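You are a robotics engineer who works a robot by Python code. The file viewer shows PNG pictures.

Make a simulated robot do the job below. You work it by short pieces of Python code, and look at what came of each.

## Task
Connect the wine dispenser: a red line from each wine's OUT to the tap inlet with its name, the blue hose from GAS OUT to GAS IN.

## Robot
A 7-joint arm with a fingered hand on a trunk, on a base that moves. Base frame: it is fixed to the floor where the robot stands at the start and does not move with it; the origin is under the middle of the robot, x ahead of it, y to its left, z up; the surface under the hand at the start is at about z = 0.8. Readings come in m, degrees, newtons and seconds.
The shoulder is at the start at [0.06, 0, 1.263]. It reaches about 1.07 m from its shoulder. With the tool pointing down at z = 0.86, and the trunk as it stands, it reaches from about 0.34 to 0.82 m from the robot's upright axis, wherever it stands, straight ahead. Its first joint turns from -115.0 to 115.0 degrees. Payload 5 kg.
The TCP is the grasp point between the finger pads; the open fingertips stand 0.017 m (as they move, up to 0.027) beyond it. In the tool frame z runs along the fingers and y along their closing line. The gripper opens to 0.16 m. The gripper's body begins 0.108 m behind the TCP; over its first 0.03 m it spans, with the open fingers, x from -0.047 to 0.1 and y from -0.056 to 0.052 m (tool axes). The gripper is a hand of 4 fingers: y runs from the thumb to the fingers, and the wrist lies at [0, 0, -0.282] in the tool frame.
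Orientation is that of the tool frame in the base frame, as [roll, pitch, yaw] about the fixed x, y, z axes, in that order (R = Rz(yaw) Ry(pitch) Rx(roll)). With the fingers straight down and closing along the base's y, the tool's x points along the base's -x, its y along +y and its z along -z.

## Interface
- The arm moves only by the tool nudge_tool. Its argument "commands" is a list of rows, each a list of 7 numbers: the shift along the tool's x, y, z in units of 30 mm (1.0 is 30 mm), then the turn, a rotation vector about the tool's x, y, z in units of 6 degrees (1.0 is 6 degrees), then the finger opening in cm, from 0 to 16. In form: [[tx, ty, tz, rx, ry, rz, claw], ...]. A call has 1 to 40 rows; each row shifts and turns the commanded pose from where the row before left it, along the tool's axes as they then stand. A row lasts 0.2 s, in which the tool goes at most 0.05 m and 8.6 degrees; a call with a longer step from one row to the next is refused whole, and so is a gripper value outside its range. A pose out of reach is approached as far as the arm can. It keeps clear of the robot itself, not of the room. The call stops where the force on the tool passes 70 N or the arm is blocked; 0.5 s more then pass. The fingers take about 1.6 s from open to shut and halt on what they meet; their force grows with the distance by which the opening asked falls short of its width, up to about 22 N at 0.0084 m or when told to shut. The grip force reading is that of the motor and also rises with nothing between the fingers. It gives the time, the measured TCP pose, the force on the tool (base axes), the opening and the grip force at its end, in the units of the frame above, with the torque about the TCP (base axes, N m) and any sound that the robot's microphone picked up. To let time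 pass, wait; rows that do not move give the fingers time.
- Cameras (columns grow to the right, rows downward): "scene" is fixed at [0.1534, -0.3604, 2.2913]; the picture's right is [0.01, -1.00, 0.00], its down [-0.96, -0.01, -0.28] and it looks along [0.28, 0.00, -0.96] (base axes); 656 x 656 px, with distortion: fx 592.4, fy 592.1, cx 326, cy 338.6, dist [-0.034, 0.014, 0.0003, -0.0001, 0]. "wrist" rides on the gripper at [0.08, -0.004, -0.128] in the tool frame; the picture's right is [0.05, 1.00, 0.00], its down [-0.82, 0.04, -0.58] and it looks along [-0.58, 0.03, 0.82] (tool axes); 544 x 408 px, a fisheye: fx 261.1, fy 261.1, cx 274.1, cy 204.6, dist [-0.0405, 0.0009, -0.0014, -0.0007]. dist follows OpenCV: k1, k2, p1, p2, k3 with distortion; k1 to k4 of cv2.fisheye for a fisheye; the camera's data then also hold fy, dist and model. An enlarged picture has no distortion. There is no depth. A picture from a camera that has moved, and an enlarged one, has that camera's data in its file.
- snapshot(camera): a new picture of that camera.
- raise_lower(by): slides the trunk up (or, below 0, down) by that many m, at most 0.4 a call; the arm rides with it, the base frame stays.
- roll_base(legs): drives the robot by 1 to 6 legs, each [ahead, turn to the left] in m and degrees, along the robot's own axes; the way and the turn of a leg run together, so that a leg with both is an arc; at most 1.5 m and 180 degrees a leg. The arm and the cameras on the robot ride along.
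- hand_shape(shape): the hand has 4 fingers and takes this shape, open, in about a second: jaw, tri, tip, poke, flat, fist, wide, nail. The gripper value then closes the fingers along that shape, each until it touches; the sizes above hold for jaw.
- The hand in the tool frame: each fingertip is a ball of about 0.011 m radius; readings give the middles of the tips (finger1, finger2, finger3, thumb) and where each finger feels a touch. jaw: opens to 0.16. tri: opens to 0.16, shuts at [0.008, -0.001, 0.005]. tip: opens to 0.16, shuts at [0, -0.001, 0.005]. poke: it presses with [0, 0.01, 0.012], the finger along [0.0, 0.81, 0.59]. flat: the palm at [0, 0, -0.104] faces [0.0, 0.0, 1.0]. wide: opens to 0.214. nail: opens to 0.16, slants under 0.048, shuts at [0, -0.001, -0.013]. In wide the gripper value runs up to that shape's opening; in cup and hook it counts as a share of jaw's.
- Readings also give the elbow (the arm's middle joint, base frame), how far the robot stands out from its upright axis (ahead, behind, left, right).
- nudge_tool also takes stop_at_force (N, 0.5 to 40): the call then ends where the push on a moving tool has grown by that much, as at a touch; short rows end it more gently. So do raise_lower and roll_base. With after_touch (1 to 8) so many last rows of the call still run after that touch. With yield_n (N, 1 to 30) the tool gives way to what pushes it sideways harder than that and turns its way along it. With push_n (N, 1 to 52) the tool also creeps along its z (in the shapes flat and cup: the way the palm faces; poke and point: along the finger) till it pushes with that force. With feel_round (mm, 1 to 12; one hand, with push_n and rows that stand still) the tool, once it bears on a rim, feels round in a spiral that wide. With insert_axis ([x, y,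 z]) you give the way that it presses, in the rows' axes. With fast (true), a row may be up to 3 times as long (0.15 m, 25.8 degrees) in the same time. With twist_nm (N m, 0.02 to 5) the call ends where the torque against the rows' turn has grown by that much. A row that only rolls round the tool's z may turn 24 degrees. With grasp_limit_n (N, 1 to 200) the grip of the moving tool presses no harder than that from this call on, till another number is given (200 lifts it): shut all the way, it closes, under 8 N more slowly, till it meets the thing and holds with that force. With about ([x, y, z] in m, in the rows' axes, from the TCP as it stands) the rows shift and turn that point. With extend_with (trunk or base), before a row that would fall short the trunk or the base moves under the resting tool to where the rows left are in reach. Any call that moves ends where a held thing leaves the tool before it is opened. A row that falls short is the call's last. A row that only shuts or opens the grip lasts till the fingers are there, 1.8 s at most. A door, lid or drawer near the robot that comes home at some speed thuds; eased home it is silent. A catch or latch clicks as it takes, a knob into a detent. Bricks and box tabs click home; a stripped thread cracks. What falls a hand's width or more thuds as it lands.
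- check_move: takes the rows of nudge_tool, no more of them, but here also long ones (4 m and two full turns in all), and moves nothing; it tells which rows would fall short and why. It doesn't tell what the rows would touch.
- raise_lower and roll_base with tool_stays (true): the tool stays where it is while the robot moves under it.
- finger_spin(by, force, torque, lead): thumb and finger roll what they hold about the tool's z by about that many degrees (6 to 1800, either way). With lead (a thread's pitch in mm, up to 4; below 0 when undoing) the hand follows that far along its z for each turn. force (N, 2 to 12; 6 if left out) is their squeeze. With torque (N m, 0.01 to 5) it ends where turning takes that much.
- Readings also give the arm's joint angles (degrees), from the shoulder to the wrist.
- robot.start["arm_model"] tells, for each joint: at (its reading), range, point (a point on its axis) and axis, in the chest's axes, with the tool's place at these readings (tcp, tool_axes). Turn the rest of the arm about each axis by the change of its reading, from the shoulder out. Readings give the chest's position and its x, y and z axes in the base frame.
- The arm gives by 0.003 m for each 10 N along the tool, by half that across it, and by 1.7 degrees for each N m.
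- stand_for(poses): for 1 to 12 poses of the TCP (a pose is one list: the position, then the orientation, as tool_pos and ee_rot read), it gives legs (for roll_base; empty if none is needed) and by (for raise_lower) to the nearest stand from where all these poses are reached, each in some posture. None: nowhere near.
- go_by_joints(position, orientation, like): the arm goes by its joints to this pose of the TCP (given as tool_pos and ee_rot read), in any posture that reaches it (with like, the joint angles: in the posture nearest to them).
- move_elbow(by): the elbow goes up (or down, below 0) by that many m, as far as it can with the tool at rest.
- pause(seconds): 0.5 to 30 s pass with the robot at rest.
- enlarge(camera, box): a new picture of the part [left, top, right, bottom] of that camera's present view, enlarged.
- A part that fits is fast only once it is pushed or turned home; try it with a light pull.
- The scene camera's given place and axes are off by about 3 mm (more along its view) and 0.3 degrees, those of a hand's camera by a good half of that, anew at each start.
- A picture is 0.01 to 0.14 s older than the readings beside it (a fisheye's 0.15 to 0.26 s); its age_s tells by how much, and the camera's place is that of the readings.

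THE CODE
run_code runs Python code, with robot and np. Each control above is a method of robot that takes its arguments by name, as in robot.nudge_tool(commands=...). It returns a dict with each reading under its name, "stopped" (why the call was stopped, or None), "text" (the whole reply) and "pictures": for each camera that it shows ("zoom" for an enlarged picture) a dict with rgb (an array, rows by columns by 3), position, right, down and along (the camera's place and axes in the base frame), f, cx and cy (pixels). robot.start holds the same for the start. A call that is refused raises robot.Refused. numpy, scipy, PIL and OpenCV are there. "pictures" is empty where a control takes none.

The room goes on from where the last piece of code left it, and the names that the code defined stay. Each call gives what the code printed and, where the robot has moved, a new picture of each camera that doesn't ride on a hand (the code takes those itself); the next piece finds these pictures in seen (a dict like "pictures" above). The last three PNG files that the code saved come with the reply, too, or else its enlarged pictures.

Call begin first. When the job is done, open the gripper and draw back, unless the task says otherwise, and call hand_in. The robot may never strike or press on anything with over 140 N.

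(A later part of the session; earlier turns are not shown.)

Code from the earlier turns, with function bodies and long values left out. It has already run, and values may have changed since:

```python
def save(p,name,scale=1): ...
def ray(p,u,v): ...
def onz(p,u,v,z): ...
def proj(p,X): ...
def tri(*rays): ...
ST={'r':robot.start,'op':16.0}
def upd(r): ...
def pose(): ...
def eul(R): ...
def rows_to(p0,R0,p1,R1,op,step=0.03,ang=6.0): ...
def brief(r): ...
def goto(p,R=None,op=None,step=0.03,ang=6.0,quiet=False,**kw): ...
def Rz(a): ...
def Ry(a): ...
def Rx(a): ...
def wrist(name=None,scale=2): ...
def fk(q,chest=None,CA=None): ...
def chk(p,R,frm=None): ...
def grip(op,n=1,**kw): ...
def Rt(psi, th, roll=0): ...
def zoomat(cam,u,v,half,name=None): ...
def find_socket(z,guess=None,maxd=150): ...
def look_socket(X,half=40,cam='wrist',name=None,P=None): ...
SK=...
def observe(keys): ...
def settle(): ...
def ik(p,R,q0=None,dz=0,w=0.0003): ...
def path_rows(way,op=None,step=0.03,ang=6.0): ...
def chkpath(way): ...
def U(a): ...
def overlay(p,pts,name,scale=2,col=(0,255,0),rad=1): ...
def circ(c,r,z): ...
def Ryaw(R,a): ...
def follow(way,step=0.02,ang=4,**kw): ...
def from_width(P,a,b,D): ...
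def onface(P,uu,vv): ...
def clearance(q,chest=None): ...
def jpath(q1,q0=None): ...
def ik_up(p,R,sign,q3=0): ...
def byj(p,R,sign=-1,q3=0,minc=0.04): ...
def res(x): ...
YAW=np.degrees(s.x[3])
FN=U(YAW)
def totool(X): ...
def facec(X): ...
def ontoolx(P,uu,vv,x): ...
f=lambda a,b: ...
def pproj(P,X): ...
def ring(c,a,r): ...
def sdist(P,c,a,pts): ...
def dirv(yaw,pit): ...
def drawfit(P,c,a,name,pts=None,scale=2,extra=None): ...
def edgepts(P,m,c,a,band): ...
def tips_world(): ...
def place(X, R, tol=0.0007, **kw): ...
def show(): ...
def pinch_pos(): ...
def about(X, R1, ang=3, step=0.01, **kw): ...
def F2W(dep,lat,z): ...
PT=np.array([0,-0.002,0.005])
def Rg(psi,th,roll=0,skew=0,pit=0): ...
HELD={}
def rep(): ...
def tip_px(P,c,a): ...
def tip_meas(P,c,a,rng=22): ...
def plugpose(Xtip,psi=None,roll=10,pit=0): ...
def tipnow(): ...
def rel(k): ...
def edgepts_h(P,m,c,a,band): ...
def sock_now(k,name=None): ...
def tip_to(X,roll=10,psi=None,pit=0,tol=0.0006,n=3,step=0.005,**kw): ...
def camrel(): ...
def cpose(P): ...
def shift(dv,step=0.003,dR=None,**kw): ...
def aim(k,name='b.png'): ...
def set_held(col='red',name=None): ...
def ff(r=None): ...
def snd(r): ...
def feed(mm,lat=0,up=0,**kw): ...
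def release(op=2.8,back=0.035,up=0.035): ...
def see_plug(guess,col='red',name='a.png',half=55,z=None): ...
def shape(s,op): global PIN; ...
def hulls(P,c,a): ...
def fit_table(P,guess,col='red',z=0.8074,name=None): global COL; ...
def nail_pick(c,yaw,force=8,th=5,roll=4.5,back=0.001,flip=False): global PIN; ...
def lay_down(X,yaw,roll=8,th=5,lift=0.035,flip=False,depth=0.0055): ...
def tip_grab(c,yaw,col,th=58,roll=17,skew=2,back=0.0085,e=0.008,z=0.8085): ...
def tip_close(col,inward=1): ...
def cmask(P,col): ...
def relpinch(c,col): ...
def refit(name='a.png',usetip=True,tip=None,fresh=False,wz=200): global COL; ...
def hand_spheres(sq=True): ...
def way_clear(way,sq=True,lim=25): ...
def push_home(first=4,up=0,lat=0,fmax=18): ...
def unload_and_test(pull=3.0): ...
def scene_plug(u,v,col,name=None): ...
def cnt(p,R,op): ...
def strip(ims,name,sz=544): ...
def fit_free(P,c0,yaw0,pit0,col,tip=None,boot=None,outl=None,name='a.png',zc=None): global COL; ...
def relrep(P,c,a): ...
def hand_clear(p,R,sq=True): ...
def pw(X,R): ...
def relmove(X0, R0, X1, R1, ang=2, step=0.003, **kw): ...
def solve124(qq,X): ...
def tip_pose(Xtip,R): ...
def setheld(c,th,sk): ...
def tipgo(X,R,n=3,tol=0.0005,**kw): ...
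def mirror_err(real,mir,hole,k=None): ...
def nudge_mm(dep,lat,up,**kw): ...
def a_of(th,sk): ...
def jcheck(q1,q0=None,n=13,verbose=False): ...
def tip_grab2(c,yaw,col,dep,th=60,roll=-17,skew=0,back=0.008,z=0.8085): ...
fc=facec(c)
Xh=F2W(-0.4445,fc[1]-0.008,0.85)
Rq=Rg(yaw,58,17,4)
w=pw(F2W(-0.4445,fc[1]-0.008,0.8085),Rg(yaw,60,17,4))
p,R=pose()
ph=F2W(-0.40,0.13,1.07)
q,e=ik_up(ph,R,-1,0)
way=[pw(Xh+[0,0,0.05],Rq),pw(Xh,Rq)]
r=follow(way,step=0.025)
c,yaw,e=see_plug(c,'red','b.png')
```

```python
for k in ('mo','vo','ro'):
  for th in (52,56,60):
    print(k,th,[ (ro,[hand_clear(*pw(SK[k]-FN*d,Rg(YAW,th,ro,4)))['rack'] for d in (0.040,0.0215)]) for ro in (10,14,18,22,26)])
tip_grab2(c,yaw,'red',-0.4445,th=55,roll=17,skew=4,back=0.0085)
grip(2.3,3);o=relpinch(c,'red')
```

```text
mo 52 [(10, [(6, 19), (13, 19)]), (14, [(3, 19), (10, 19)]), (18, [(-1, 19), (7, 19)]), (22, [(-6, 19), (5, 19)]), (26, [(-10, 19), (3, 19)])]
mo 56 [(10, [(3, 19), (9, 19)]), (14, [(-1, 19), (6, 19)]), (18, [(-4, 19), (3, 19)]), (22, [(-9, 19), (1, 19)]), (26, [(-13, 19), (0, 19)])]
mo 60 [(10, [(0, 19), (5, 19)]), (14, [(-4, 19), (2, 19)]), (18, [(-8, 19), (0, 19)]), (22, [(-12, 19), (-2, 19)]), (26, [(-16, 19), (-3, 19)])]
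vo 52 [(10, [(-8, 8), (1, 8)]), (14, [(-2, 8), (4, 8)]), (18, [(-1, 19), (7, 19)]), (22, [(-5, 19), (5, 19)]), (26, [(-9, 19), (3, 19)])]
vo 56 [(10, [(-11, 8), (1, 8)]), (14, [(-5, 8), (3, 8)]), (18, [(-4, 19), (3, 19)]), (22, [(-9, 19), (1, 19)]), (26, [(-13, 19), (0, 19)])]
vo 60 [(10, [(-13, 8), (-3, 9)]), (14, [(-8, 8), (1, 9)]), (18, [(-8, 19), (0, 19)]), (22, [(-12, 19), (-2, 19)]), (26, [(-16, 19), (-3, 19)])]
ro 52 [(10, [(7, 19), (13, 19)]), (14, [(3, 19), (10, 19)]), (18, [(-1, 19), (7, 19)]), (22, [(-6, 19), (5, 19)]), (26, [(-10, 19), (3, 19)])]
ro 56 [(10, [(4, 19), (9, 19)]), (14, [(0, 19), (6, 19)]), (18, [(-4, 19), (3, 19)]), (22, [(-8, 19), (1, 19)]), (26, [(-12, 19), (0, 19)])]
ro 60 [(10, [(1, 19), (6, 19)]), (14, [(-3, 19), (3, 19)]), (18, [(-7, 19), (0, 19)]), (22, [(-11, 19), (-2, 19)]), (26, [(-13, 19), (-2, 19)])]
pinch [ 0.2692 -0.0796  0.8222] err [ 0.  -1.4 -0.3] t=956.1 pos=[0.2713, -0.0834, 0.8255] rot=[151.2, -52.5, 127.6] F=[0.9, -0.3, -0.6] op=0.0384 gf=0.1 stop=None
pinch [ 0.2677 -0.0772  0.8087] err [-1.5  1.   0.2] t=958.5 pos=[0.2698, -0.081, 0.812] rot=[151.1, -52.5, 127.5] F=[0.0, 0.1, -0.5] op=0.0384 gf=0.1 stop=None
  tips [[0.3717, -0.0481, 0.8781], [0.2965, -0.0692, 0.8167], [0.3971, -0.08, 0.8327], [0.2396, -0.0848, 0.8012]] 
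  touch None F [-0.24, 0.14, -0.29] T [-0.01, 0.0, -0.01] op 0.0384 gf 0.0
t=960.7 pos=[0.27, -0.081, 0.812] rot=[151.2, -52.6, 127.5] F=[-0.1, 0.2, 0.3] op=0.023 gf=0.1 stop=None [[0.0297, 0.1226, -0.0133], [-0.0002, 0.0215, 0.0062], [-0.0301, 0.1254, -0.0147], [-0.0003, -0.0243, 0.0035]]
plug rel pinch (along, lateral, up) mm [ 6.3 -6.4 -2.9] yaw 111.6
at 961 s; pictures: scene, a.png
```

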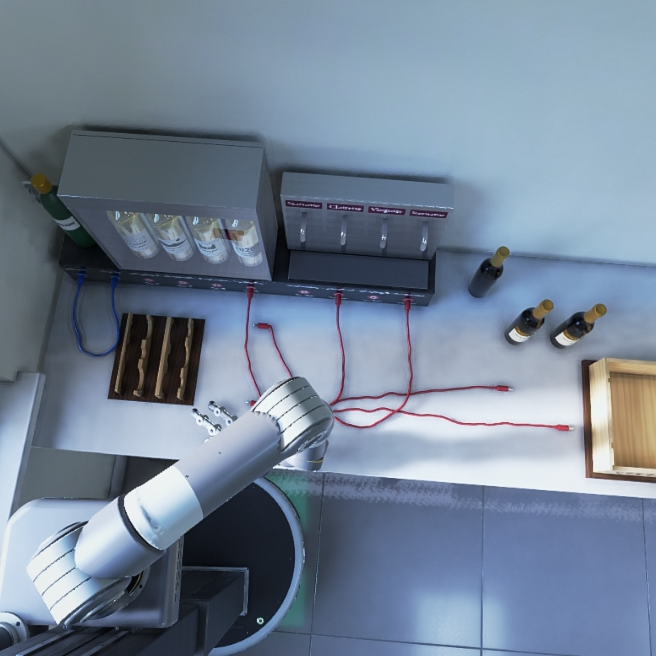

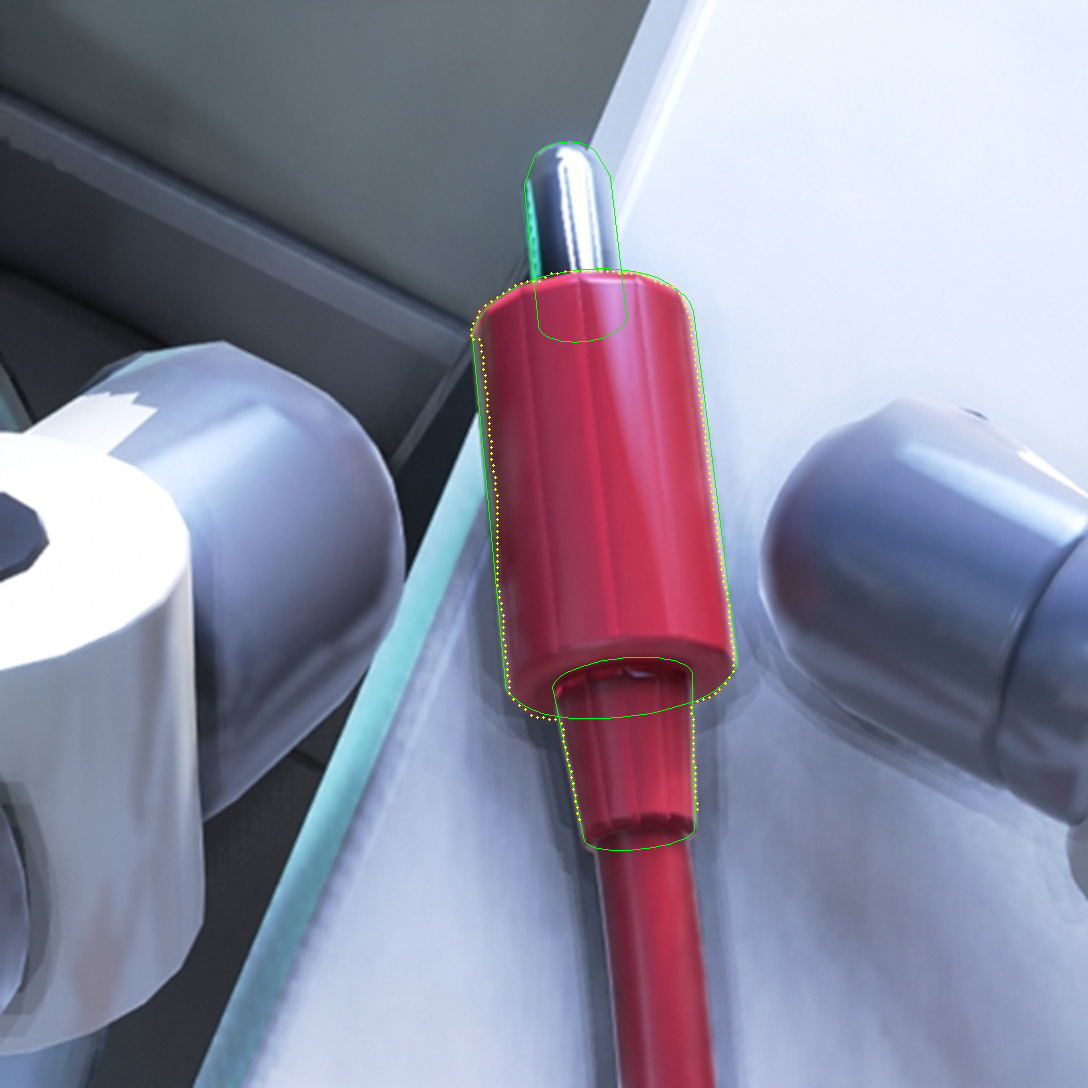

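```python
S=robot.snapshot(camera='scene')['pictures']['scene'];save(S,'s.png',1.5)
wrist('w.png')
o=relpinch(c,'red');show()
p,R=pose();print(facec(p+R@PT))
```

```text
plug rel pinch (along, lateral, up) mm [ 6.3 -6.4 -2.9] yaw 111.6
  tips [[0.3734, -0.0498, 0.8785], [0.2898, -0.0709, 0.8148], [0.3981, -0.0791, 0.8326], [0.2474, -0.0838, 0.8028]] 
  touch None F [-0.19, -0.07, 0.05] T [0.02, 0.03, -0.01] op 0.023 gf 0.1
[-0.4458  0.196   0.8088]
at 961 s; pictures: s.png, w.png, a.png
```

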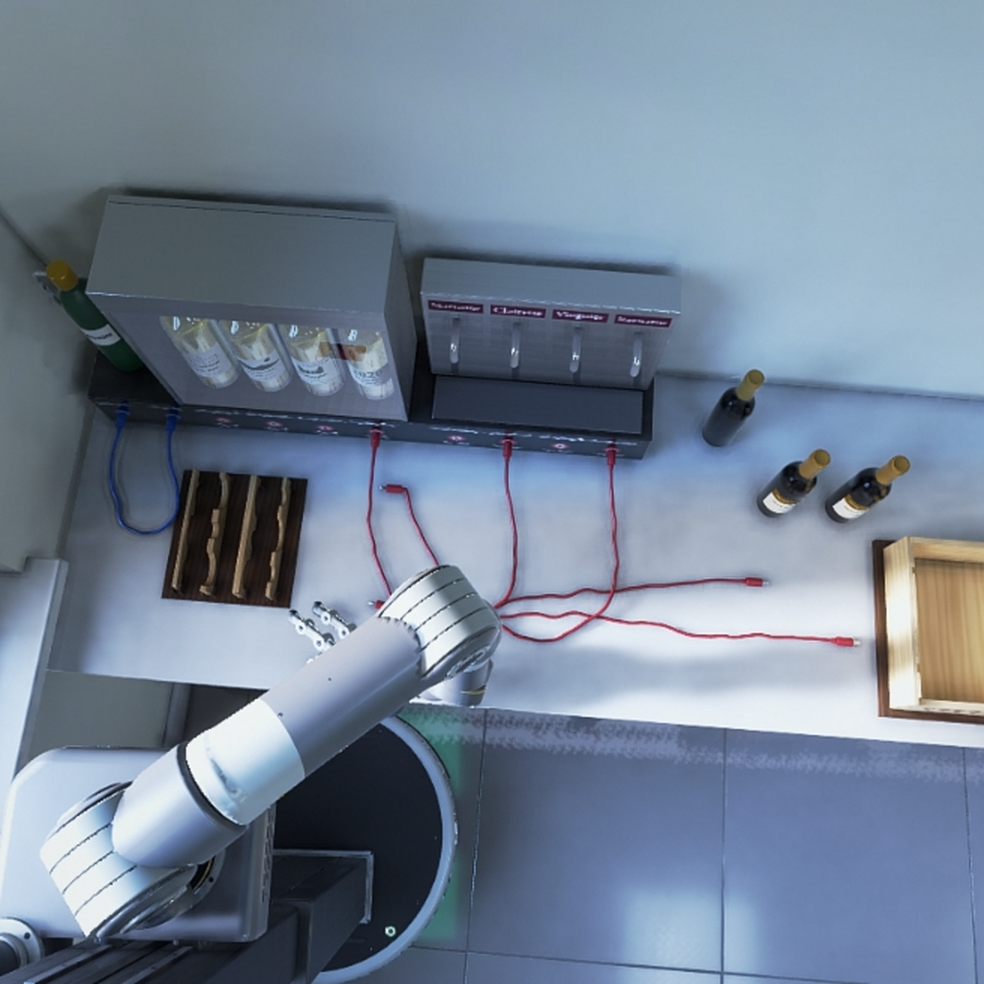

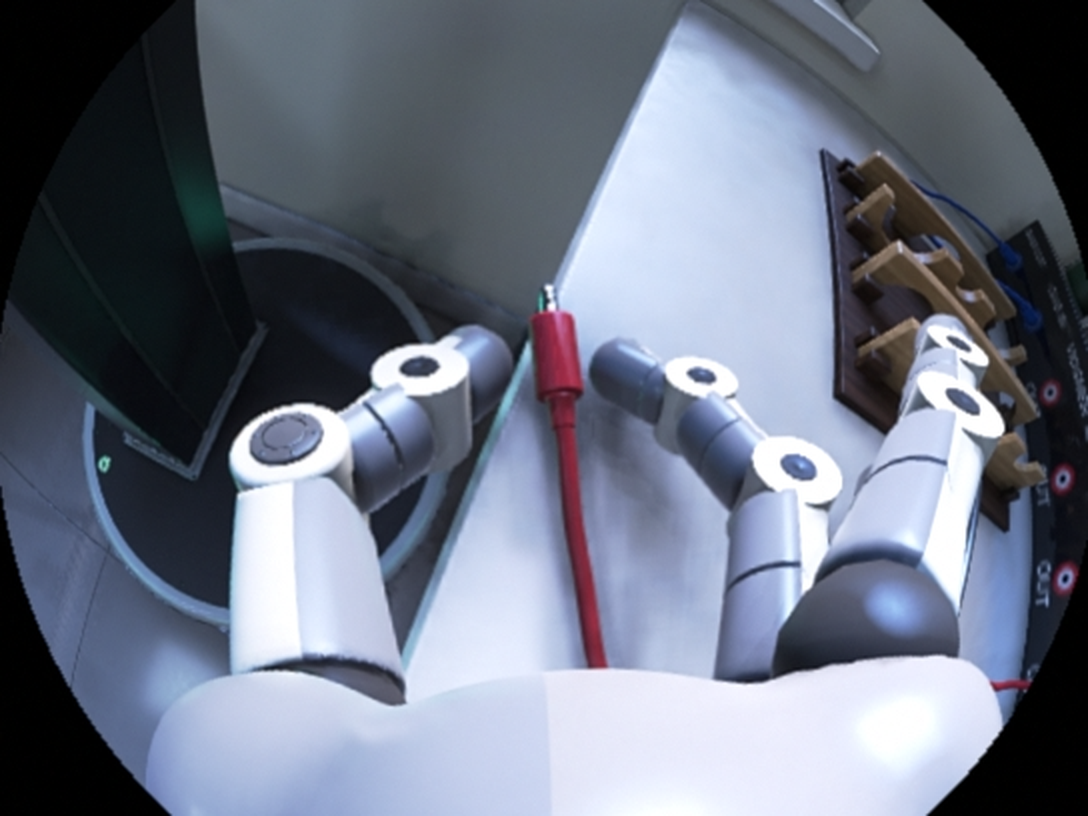

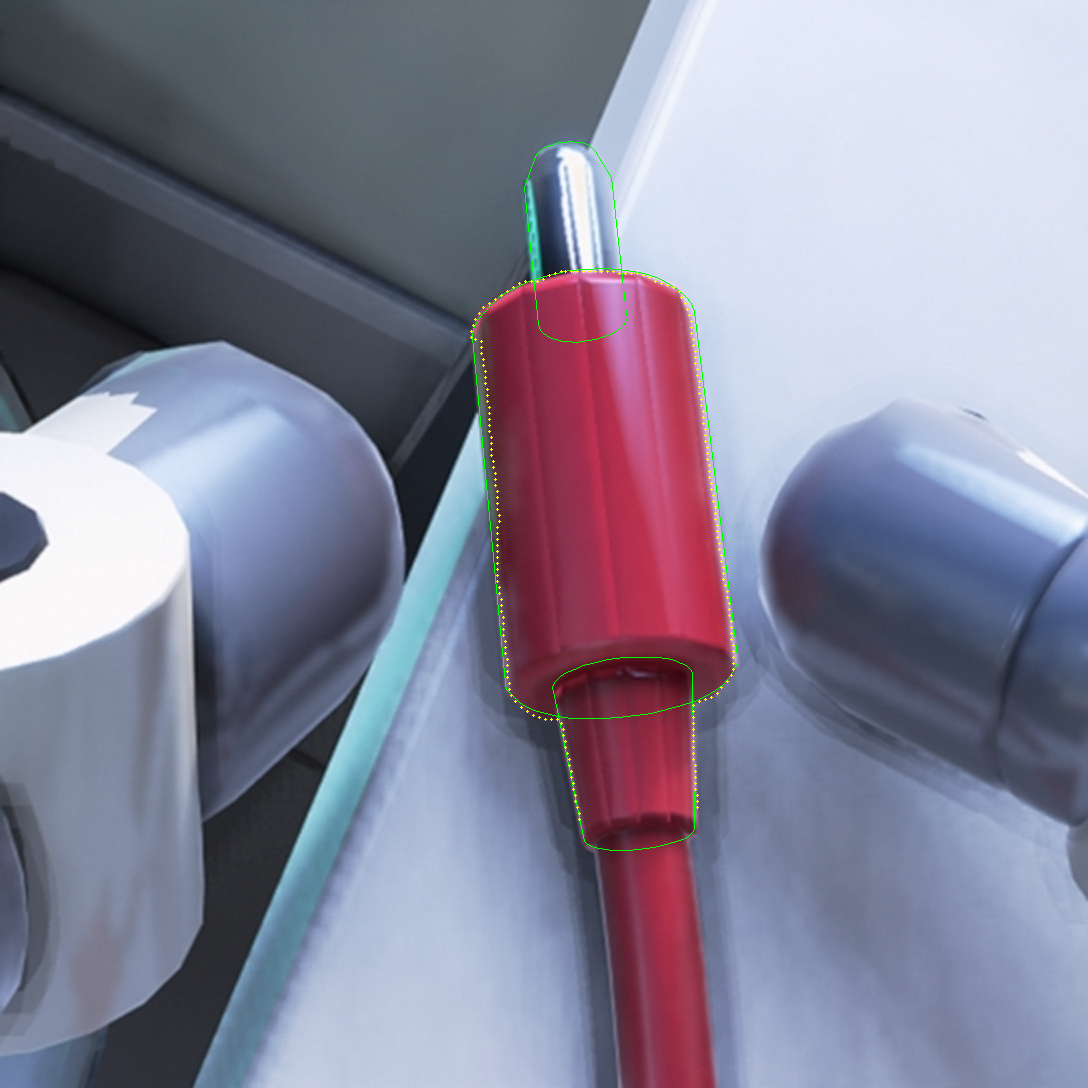

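```python
p,R=pose();X0=p+R@PT
R0=Rg(108.2,55,17,4);R1=Rg(110.7,55,17,4)
relmove(X0,R0,X0-U(111.6)*0.002+U(111.6-90)*0.0005,R1)
o=relpinch(c,'red')
```

```text
pinch [-0.4451  0.1939  0.8092] None
  tips [[0.3749, -0.0482, 0.8802], [0.2901, -0.072, 0.8152], [0.3987, -0.0753, 0.833], [0.2484, -0.0868, 0.8032]] 
  touch None F [0.06, -0.19, -0.01] T [-0.03, -0.01, 0.0] op 0.023 gf 0.0
plug rel pinch (along, lateral, up) mm [ 8.9 -6.8 -4.1] yaw 111.6
at 962 s; pictures: scene, a.png
```

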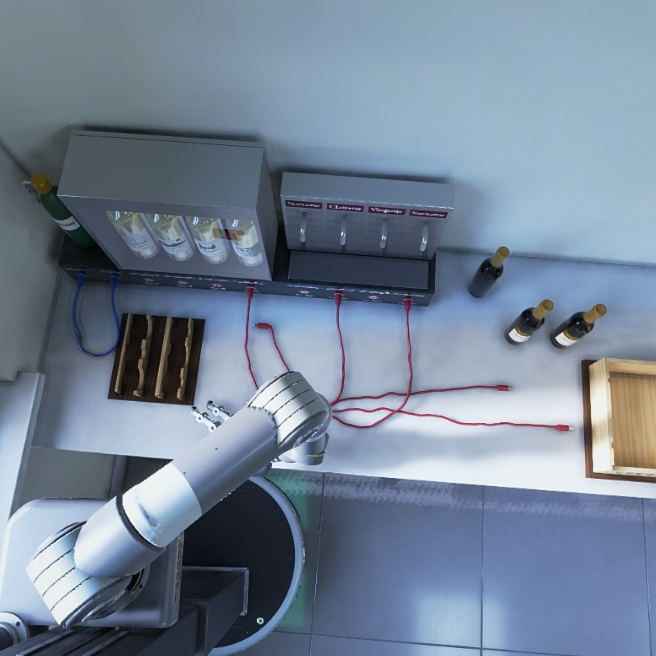

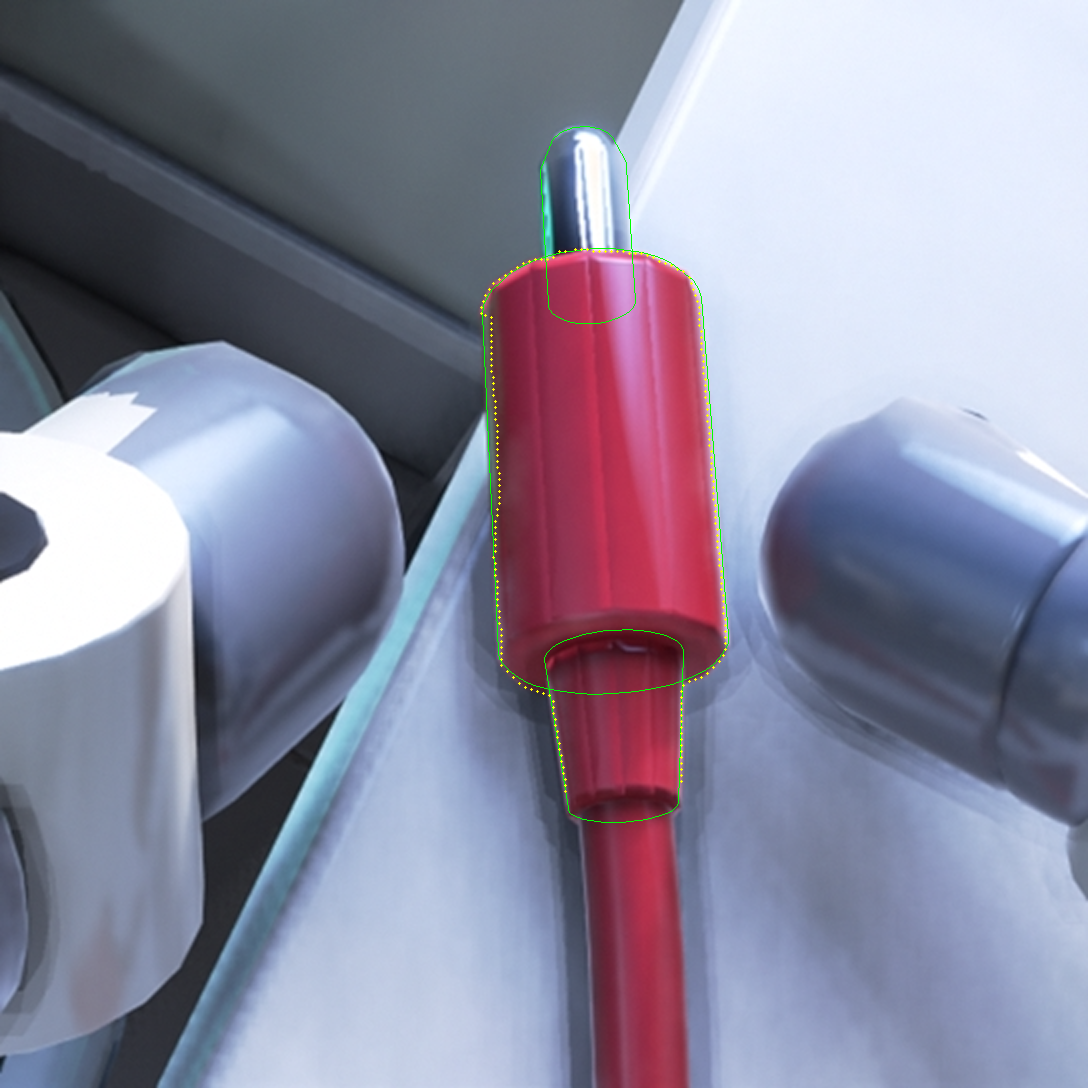

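```python
p,R=pose();X0=p+R@PT
relmove(X0,R1,X0+np.array([0,0,-0.0011])+U(111.6)*0.0003,R1)
o=relpinch(c,'red')
if 7<o[0]<10 and o[2]>-3.6:
    tip_close('red')
```

```text
pinch [-0.444   0.193   0.8076] None
  tips [[0.3759, -0.0492, 0.8786], [0.2911, -0.073, 0.8136], [0.3997, -0.0763, 0.8314], [0.2494, -0.0878, 0.8016]] 
  touch None F [-0.11, 0.07, 0.04] T [0.01, 0.01, 0.02] op 0.023 gf 0.2
plug rel pinch (along, lateral, up) mm [ 9.1 -6.9 -3.5] yaw 111.6
  tips [[0.3651, -0.0449, 0.8708], [0.2848, -0.075, 0.8126], [0.386, -0.0724, 0.8217], [0.2532, -0.0861, 0.8028]] 
  touch [None, [-0.0004, 0.0076, 0.0062], None, [-0.0019, -0.0099, 0.005]] F [-0.68, -0.19, 0.11] T [0.04, 0.0, 0.03] op 0.0115 gf 3.4
held c [ 1.6205 -0.5157 14.967 ] theta 54.6 skew 5.6 pinch depth mm 21.8 spare behind front mm 16.0
  tips [[0.3502, -0.0392, 0.874], [0.2857, -0.0737, 0.825], [0.3742, -0.0671, 0.8272], [0.2561, -0.0844, 0.8162]] 
  touch [None, [-0.0004, 0.0062, 0.0054], None, [0.0002, -0.0088, 0.005]] F [-0.03, -0.06, -0.21] T [0.0, -0.01, -0.01] op 0.0107 gf 10.0
refit change [-0.3  0.2 -0.   3.7 -0.1  0.4]
held c [ 1.8358 -0.2903 14.3922] theta 50.8 skew 5.7 pinch depth mm 21.2 spare behind front mm 3.1
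at 969 s; pictures: scene, a.png, b.png, c.png
```

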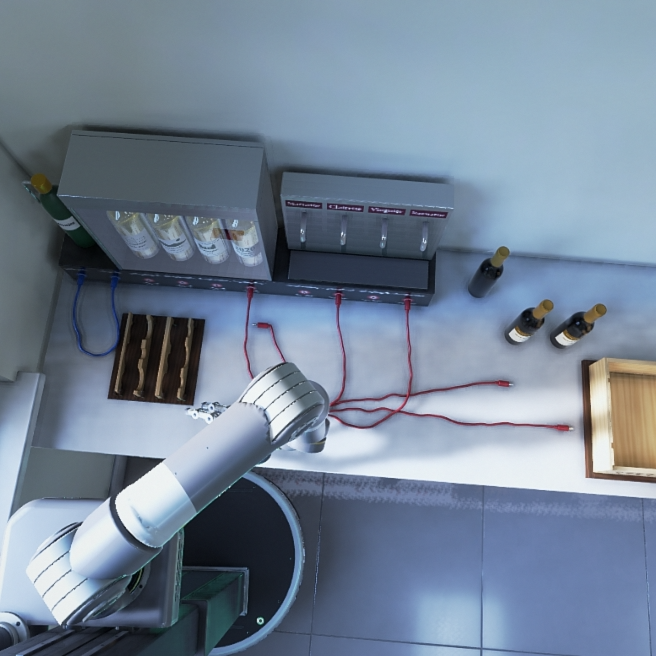

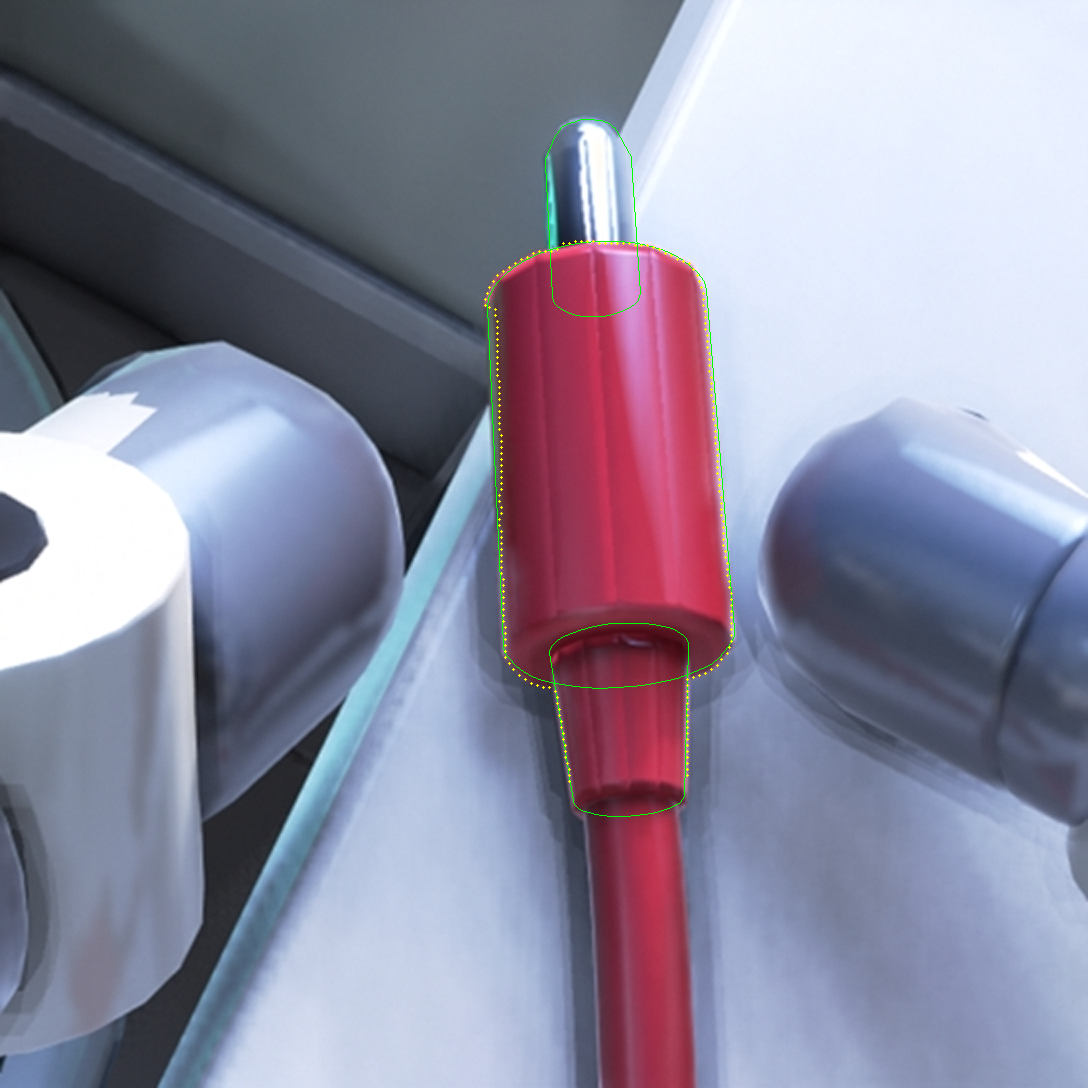

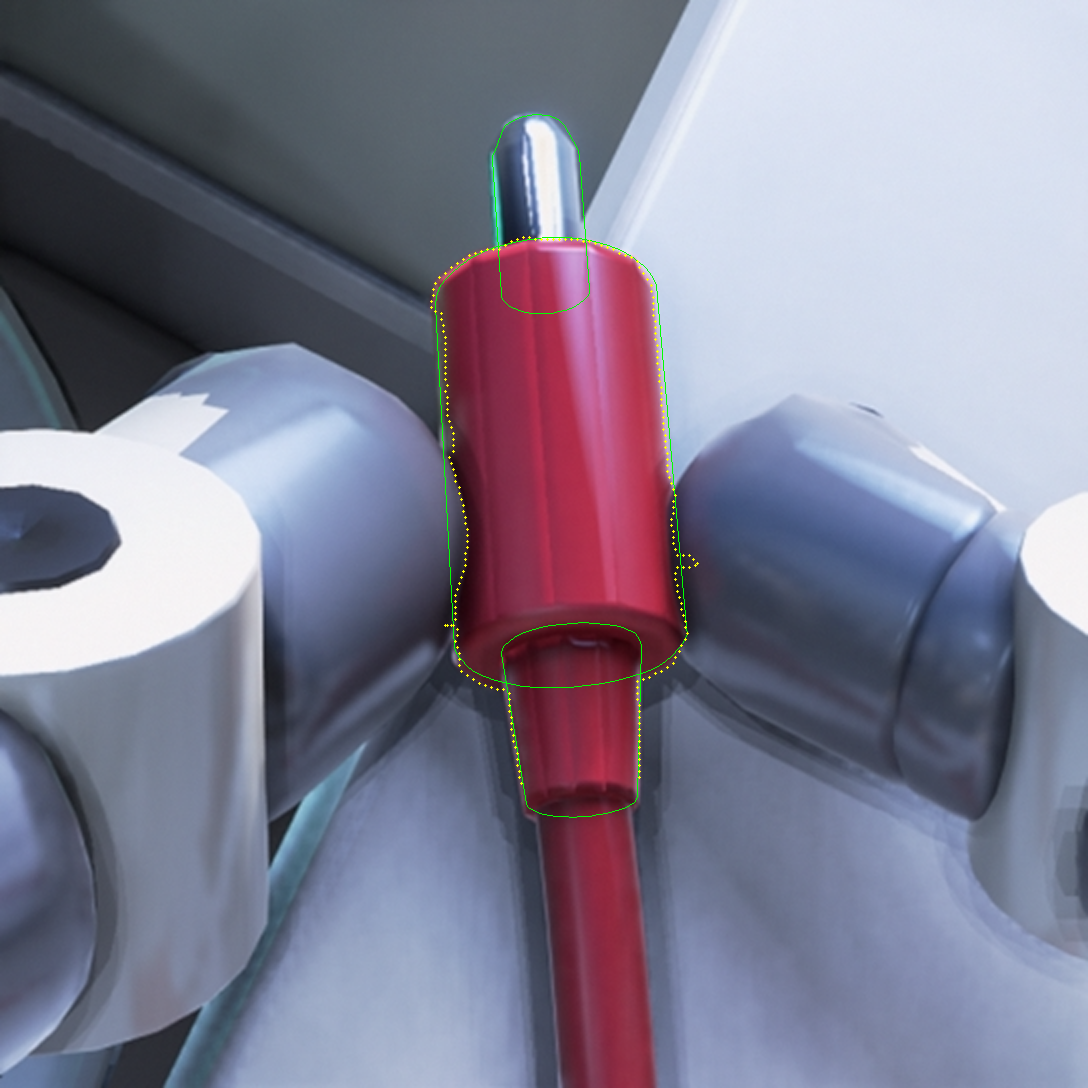

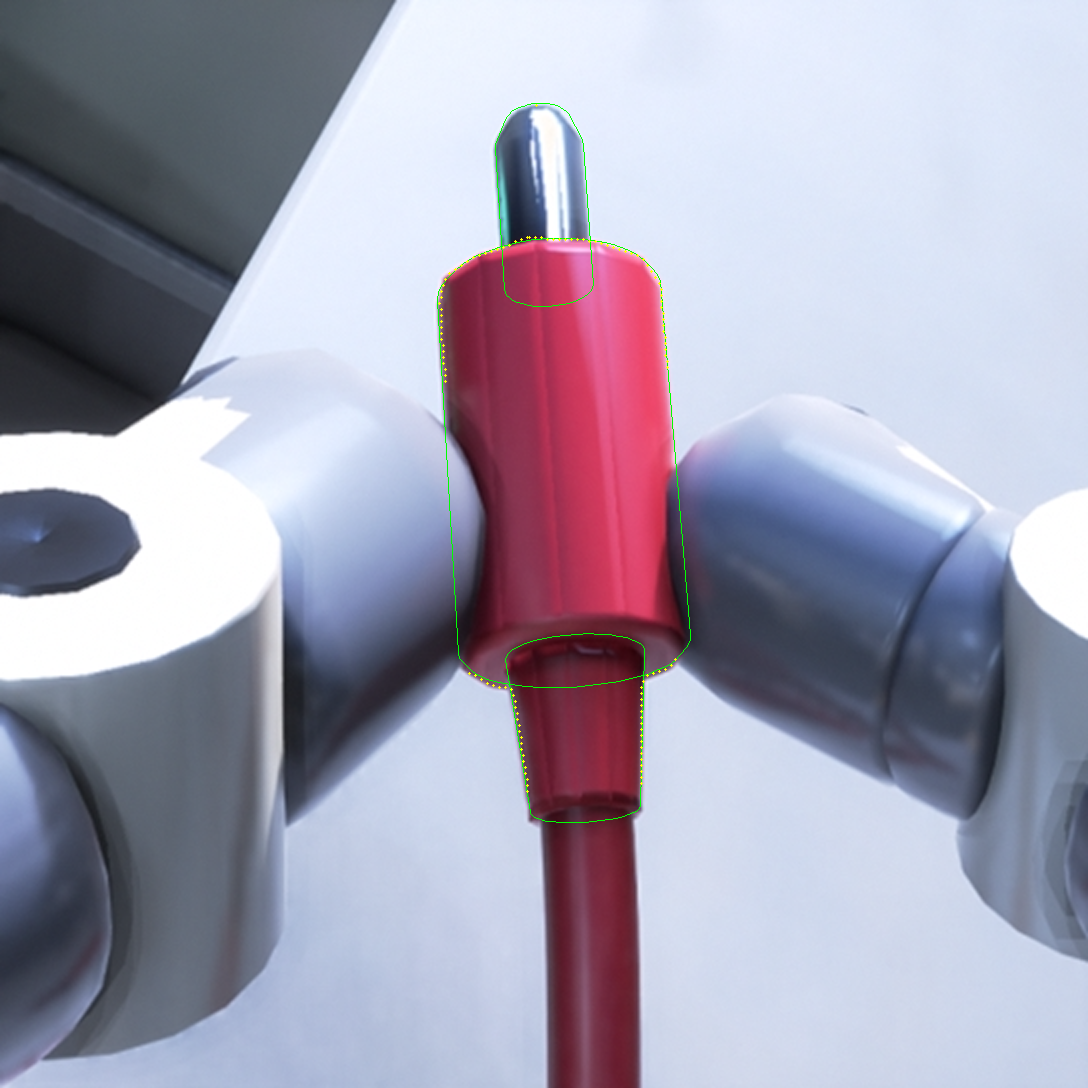

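```python
t,a=tipnow();print(facec(t),np.degrees(np.arctan2(a[1],a[0])),ST['r']['joint angles'],ST['r']['elbow'] if 'elbow' in ST['r'] else None)
way=[plugpose(F2W(-0.40,0.225,0.89),105,15),plugpose(F2W(-0.33,0.24,0.90),70,14),plugpose(F2W(-0.26,0.25,0.90),35,12),plugpose(F2W(-0.18,0.27,0.90),5,12),plugpose(F2W(-0.06,0.32,0.89),YAW,12),plugpose(F2W(-0.035,0.32,0.865),YAW,12)]
print(way_clear(way));print(chkpath(way))
for d in (-0.03,-0.02,-0.005,0.014):
    for ro in (8,10,12,14):
        print(d,ro,{k:v for k,v in hand_clear(*plugpose(SK['mo']+FN*d,None,ro)).items() if v[0]<20})
```

```text
[-0.4339  0.2273  0.8488] 113.82569410583675 [49.6, 77.6, -1.7, 104.4, -125.5, -67.5, 85.2] [0.3085, -0.2938, 1.3979]
{'rack': (14, 17)}
14 rows: every row is in reach
-0.03 8 {'rack': (-6, 18)}
-0.03 10 {'rack': (-7, 18)}
-0.03 12 {'rack': (-9, 18)}
-0.03 14 {'rack': (-10, 18)}
-0.02 8 {'rack': (0, 18)}
-0.02 10 {'rack': (-1, 18)}
-0.02 12 {'rack': (-1, 18)}
-0.02 14 {'rack': (-2, 18)}
-0.005 8 {'rack': (13, 19)}
-0.005 10 {'rack': (11, 19)}
-0.005 12 {'rack': (9, 19)}
-0.005 14 {'rack': (7, 19)}
0.014 8 {'plinth': (1, 0), 'cab': (1, 0)}
0.014 10 {'rack': (18, 19), 'plinth': (1, 0), 'cab': (1, 0)}
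0.014 12 {'rack': (17, 19), 'plinth': (1, 0), 'cab': (1, 0)}
0.014 14 {'rack': (15, 19), 'plinth': (1, 0), 'cab': (1, 0)}
at 969 s; pictures: scene
```

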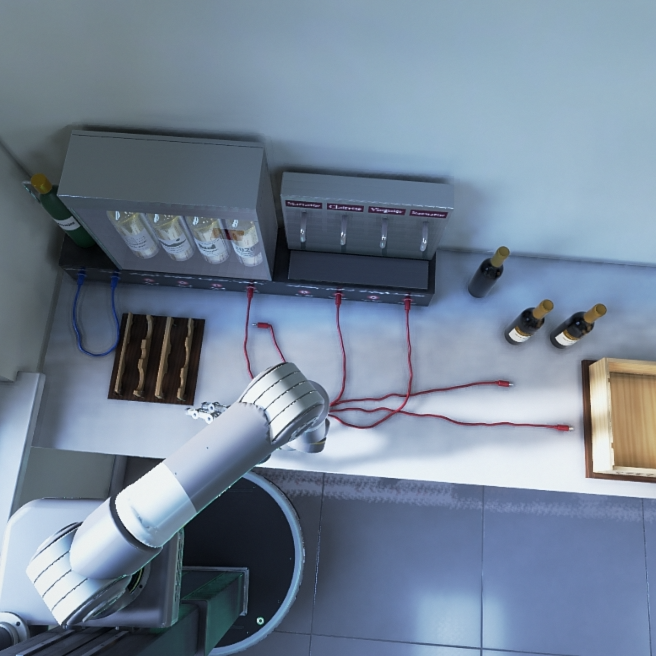

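```python
way=[plugpose(F2W(-0.40,0.225,0.895),105,15),plugpose(F2W(-0.33,0.24,0.91),70,14),plugpose(F2W(-0.26,0.25,0.91),35,12),plugpose(F2W(-0.18,0.27,0.905),5,12)]
print(way_clear(way))
follow(way,step=0.015,ang=4);settle();show()
wrist('w.png');refit('c.png')
```

```text
{}
t=975.0 pos=[0.4988, -0.0222, 0.9132] rot=[161.0, -50.6, 13.9] F=[-0.4, -1.0, -0.5] op=0.0095 gf=10.0 stop=None [73.9, 106.0, 41.0, 139.2, 16.2, -96.8, 26.8]
  tips [[0.52, -0.1094, 0.953], [0.5032, -0.0368, 0.9133], [0.4819, -0.1197, 0.9065], [0.502, -0.0047, 0.9074]] 
  touch [None, [-0.0001, 0.0061, 0.0058], None, [-0.0002, -0.0082, 0.0049]] F [-0.06, 0.05, -0.15] T [0.0, 0.01, 0.04] op 0.0092 gf 10.4
refit change [ 0.3 -0.2  0.   8.5 -1.1 -0.7]
held c [ 2.7732 -0.6605 13.8534] theta 42.3 skew 6.8 pinch depth mm 20.7 spare behind front mm -0.2
at 976 s; pictures: scene, w.png, c.png
```

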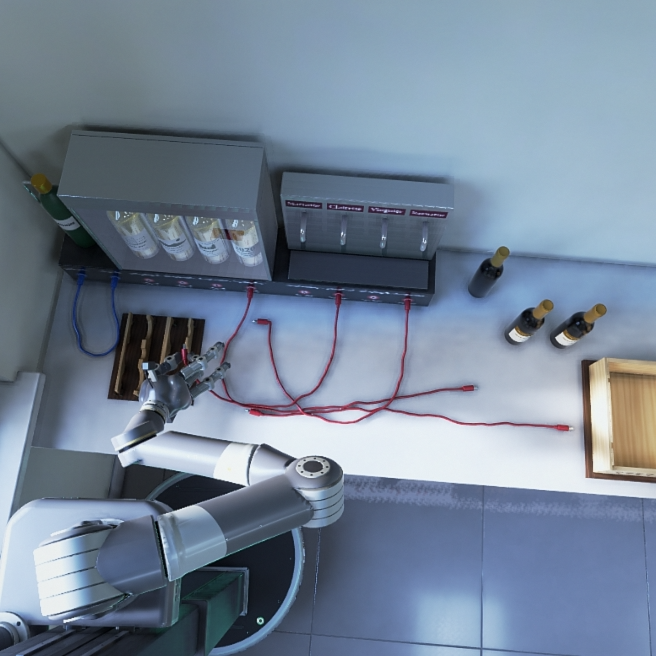

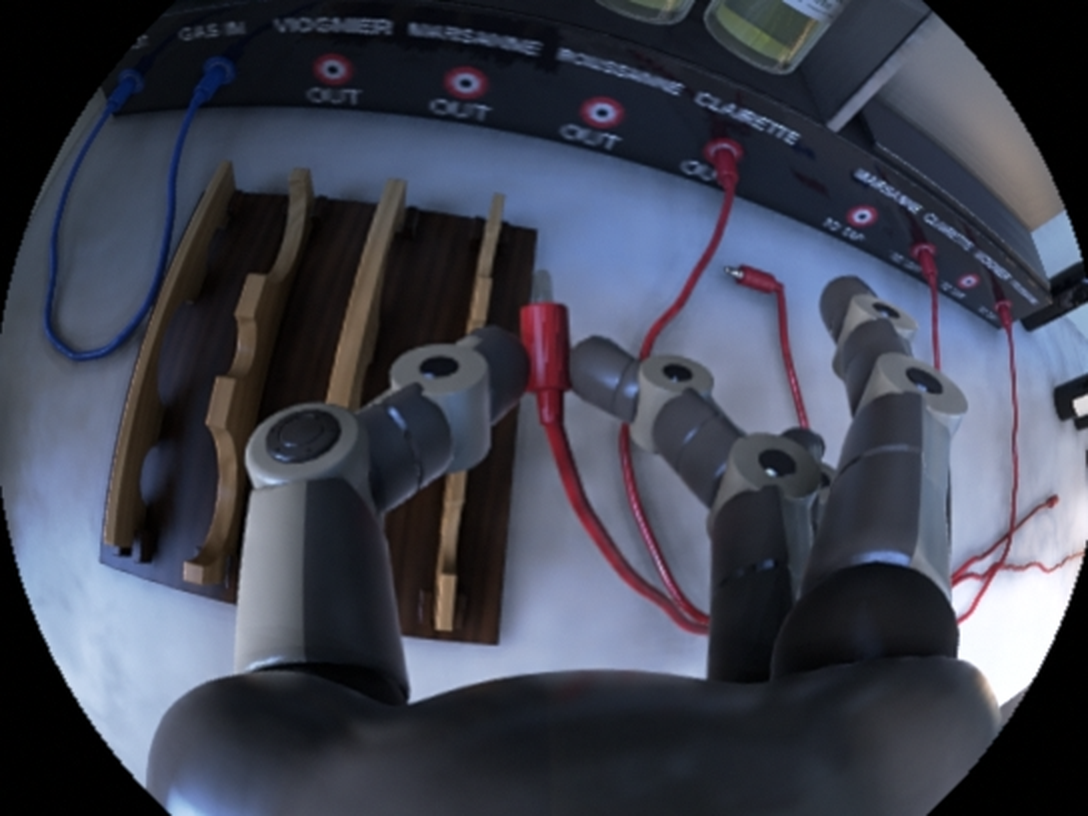

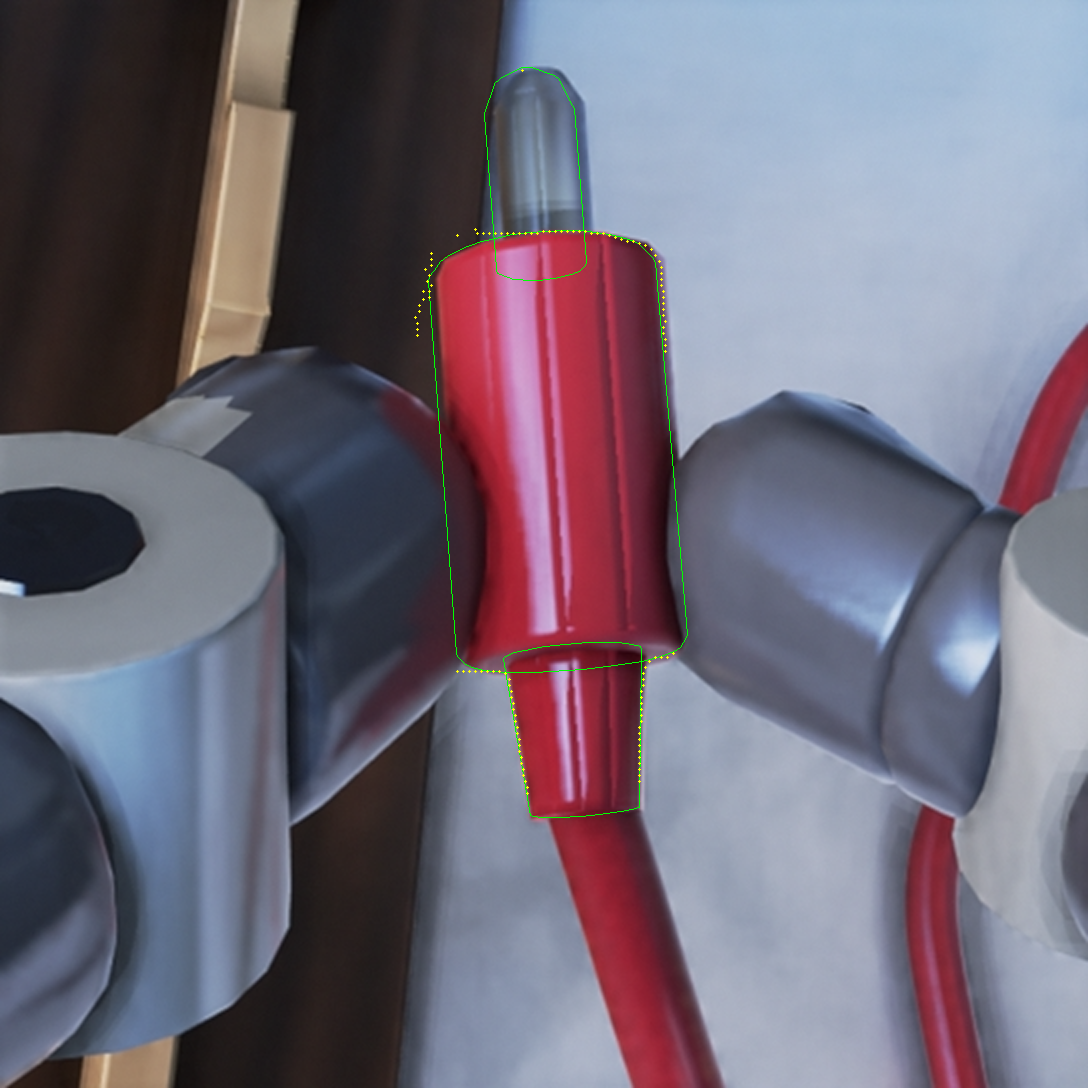

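```python
z=zoomat('scene',285,375,90,'a.png')
z=zoomat('scene',265,405,45,'b.png')
z=zoomat('scene',345,405,45,'c.png')
```

```text
at 976 s; pictures: a.png, b.png, c.png
```

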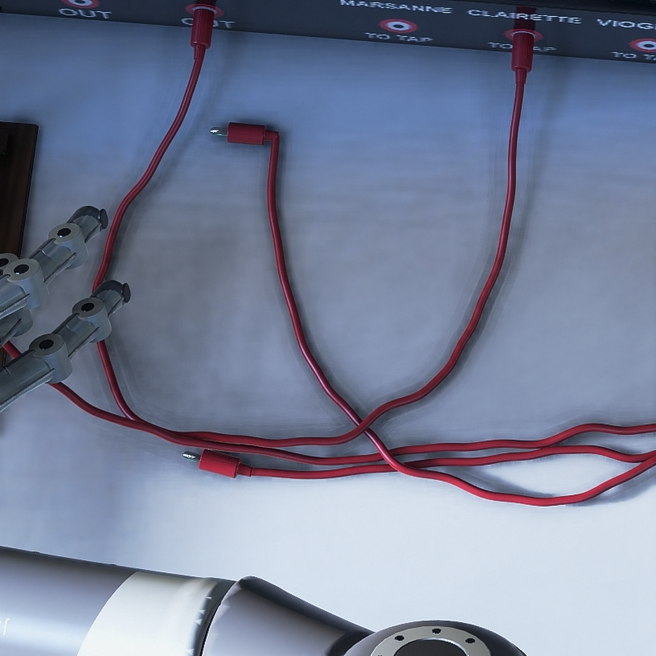

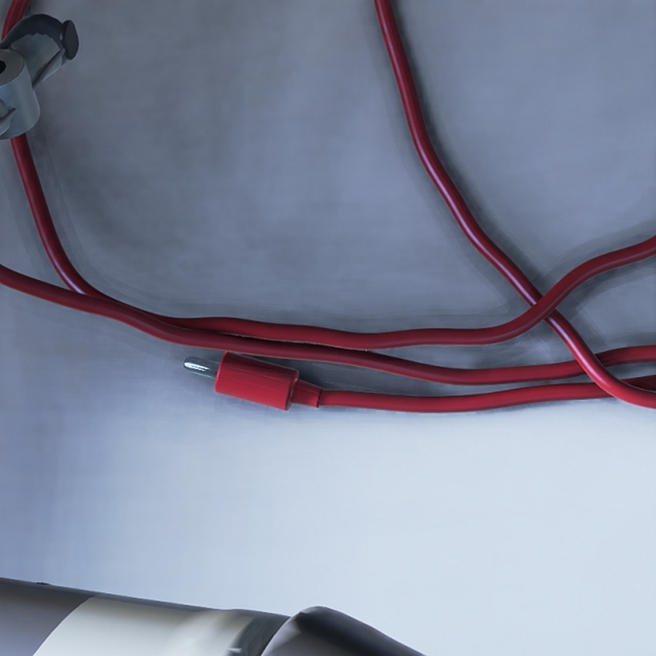

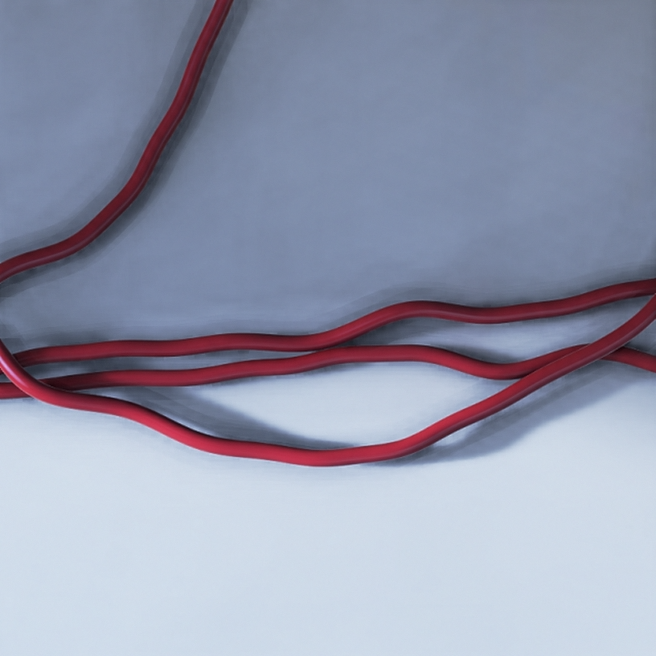

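```python
upd(robot.nudge_tool(commands=[[0,0,0,0,0,0,0]]*2,grasp_limit_n=200));show()
sv=(HELD['c'].copy(),HELD['a'].copy())
for pit in (0,5,10):
  for d in (-0.012,-0.005,0.0,0.014):
    print(pit,d,{k:v for k,v in hand_clear(*plugpose(SK['mo']+FN*d,None,11,pit)).items() if v[0]<20})
p,R=plugpose(SK['mo'],None,11,10);print(R[:,2],R@HELD['a'])
```

```text
tips [[0.52, -0.1094, 0.953], [0.5032, -0.0368, 0.9133], [0.4819, -0.1197, 0.9065], [0.502, -0.0047, 0.9074]] 
  touch [None, [-0.0005, 0.0056, 0.0061], None, [-0.0006, -0.007, 0.0046]] F [-0.52, -0.14, -0.7] T [0.0, 0.01, 0.0] op 0.0092 gf 10.1
0 -0.012 {'rack': (10, 18)}
0 -0.005 {'rack': (16, 18), 'plinth': (18, 0), 'cab': (18, 0)}
0 0.0 {'rack': (19, 19), 'plinth': (13, 0), 'cab': (13, 0)}
0 0.014 {'plinth': (-1, 0), 'cab': (-1, 0)}
5 -0.012 {'rack': (8, 18)}
5 -0.005 {'rack': (11, 19)}
5 0.0 {'rack': (13, 19), 'plinth': (17, 0), 'cab': (17, 0)}
5 0.014 {'plinth': (3, 0), 'cab': (3, 0)}
10 -0.012 {'rack': (4, 15), 'counter': (18, 7)}
10 -0.005 {'rack': (5, 19), 'counter': (18, 7)}
10 0.0 {'rack': (6, 19), 'counter': (18, 7)}
10 0.014 {'rack': (14, 19), 'counter': (18, 7), 'plinth': (6, 17), 'cab': (6, 17)}
[ 0.7652 -0.2704 -0.5843] [ 0.9826 -0.0654  0.1736]
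at 976 s; pictures: scene
```

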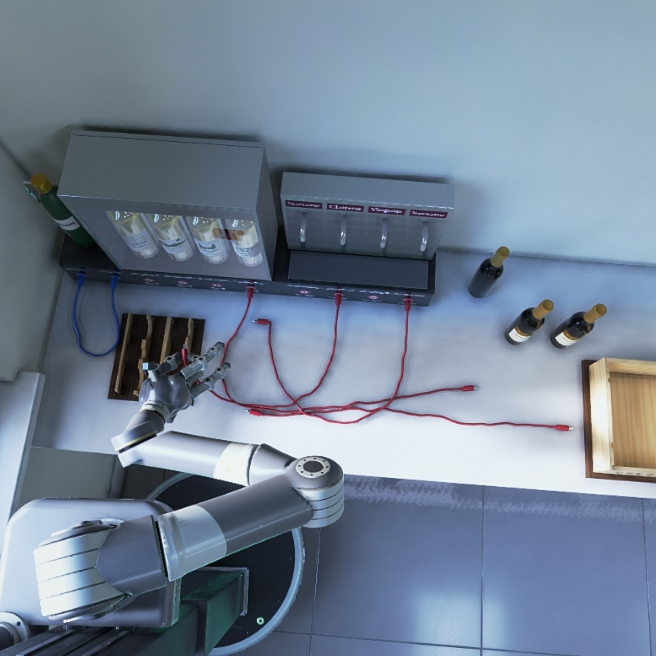

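```python
CUR='mo'
way=[plugpose(F2W(-0.09,0.31,0.89),YAW,11),plugpose(F2W(-0.035,0.32,0.875),YAW,11),plugpose(F2W(-0.016,0.32,0.85),YAW,11)]
print(way_clear(way));print(chkpath(way))
follow(way,step=0.012,ang=3);settle();show()
wrist('w.png');refit('c.png')
```

```text
{'rack': (13, 18)}
4 rows: every row is in reach
t=980.5 pos=[0.6673, 0.0233, 0.8569] rot=[165.1, -42.7, -0.4] F=[-0.8, 0.1, -0.9] op=0.0099 gf=10.1 stop=None [44.5, 105.7, 59.1, 107.8, 45.2, -92.3, 31.7]
  tips [[0.6758, -0.0689, 0.8915], [0.669, 0.0078, 0.856], [0.631, -0.069, 0.8506], [0.6733, 0.0398, 0.851]] 
  touch [None, [-0.0008, 0.0064, 0.0063], None, [0.0002, -0.0082, 0.0052]] F [-0.57, -1.16, -0.41] T [-0.02, 0.0, 0.02] op 0.0099 gf 10.4
refit change [ 0.5  0.1 -0.  22.4 -1.7  0.3]
held c [ 4.4634 -0.7249 11.8861] theta 19.6 skew 7.9 pinch depth mm 19.0 spare behind front mm -5.1
at 981 s; pictures: scene, w.png, c.png
```

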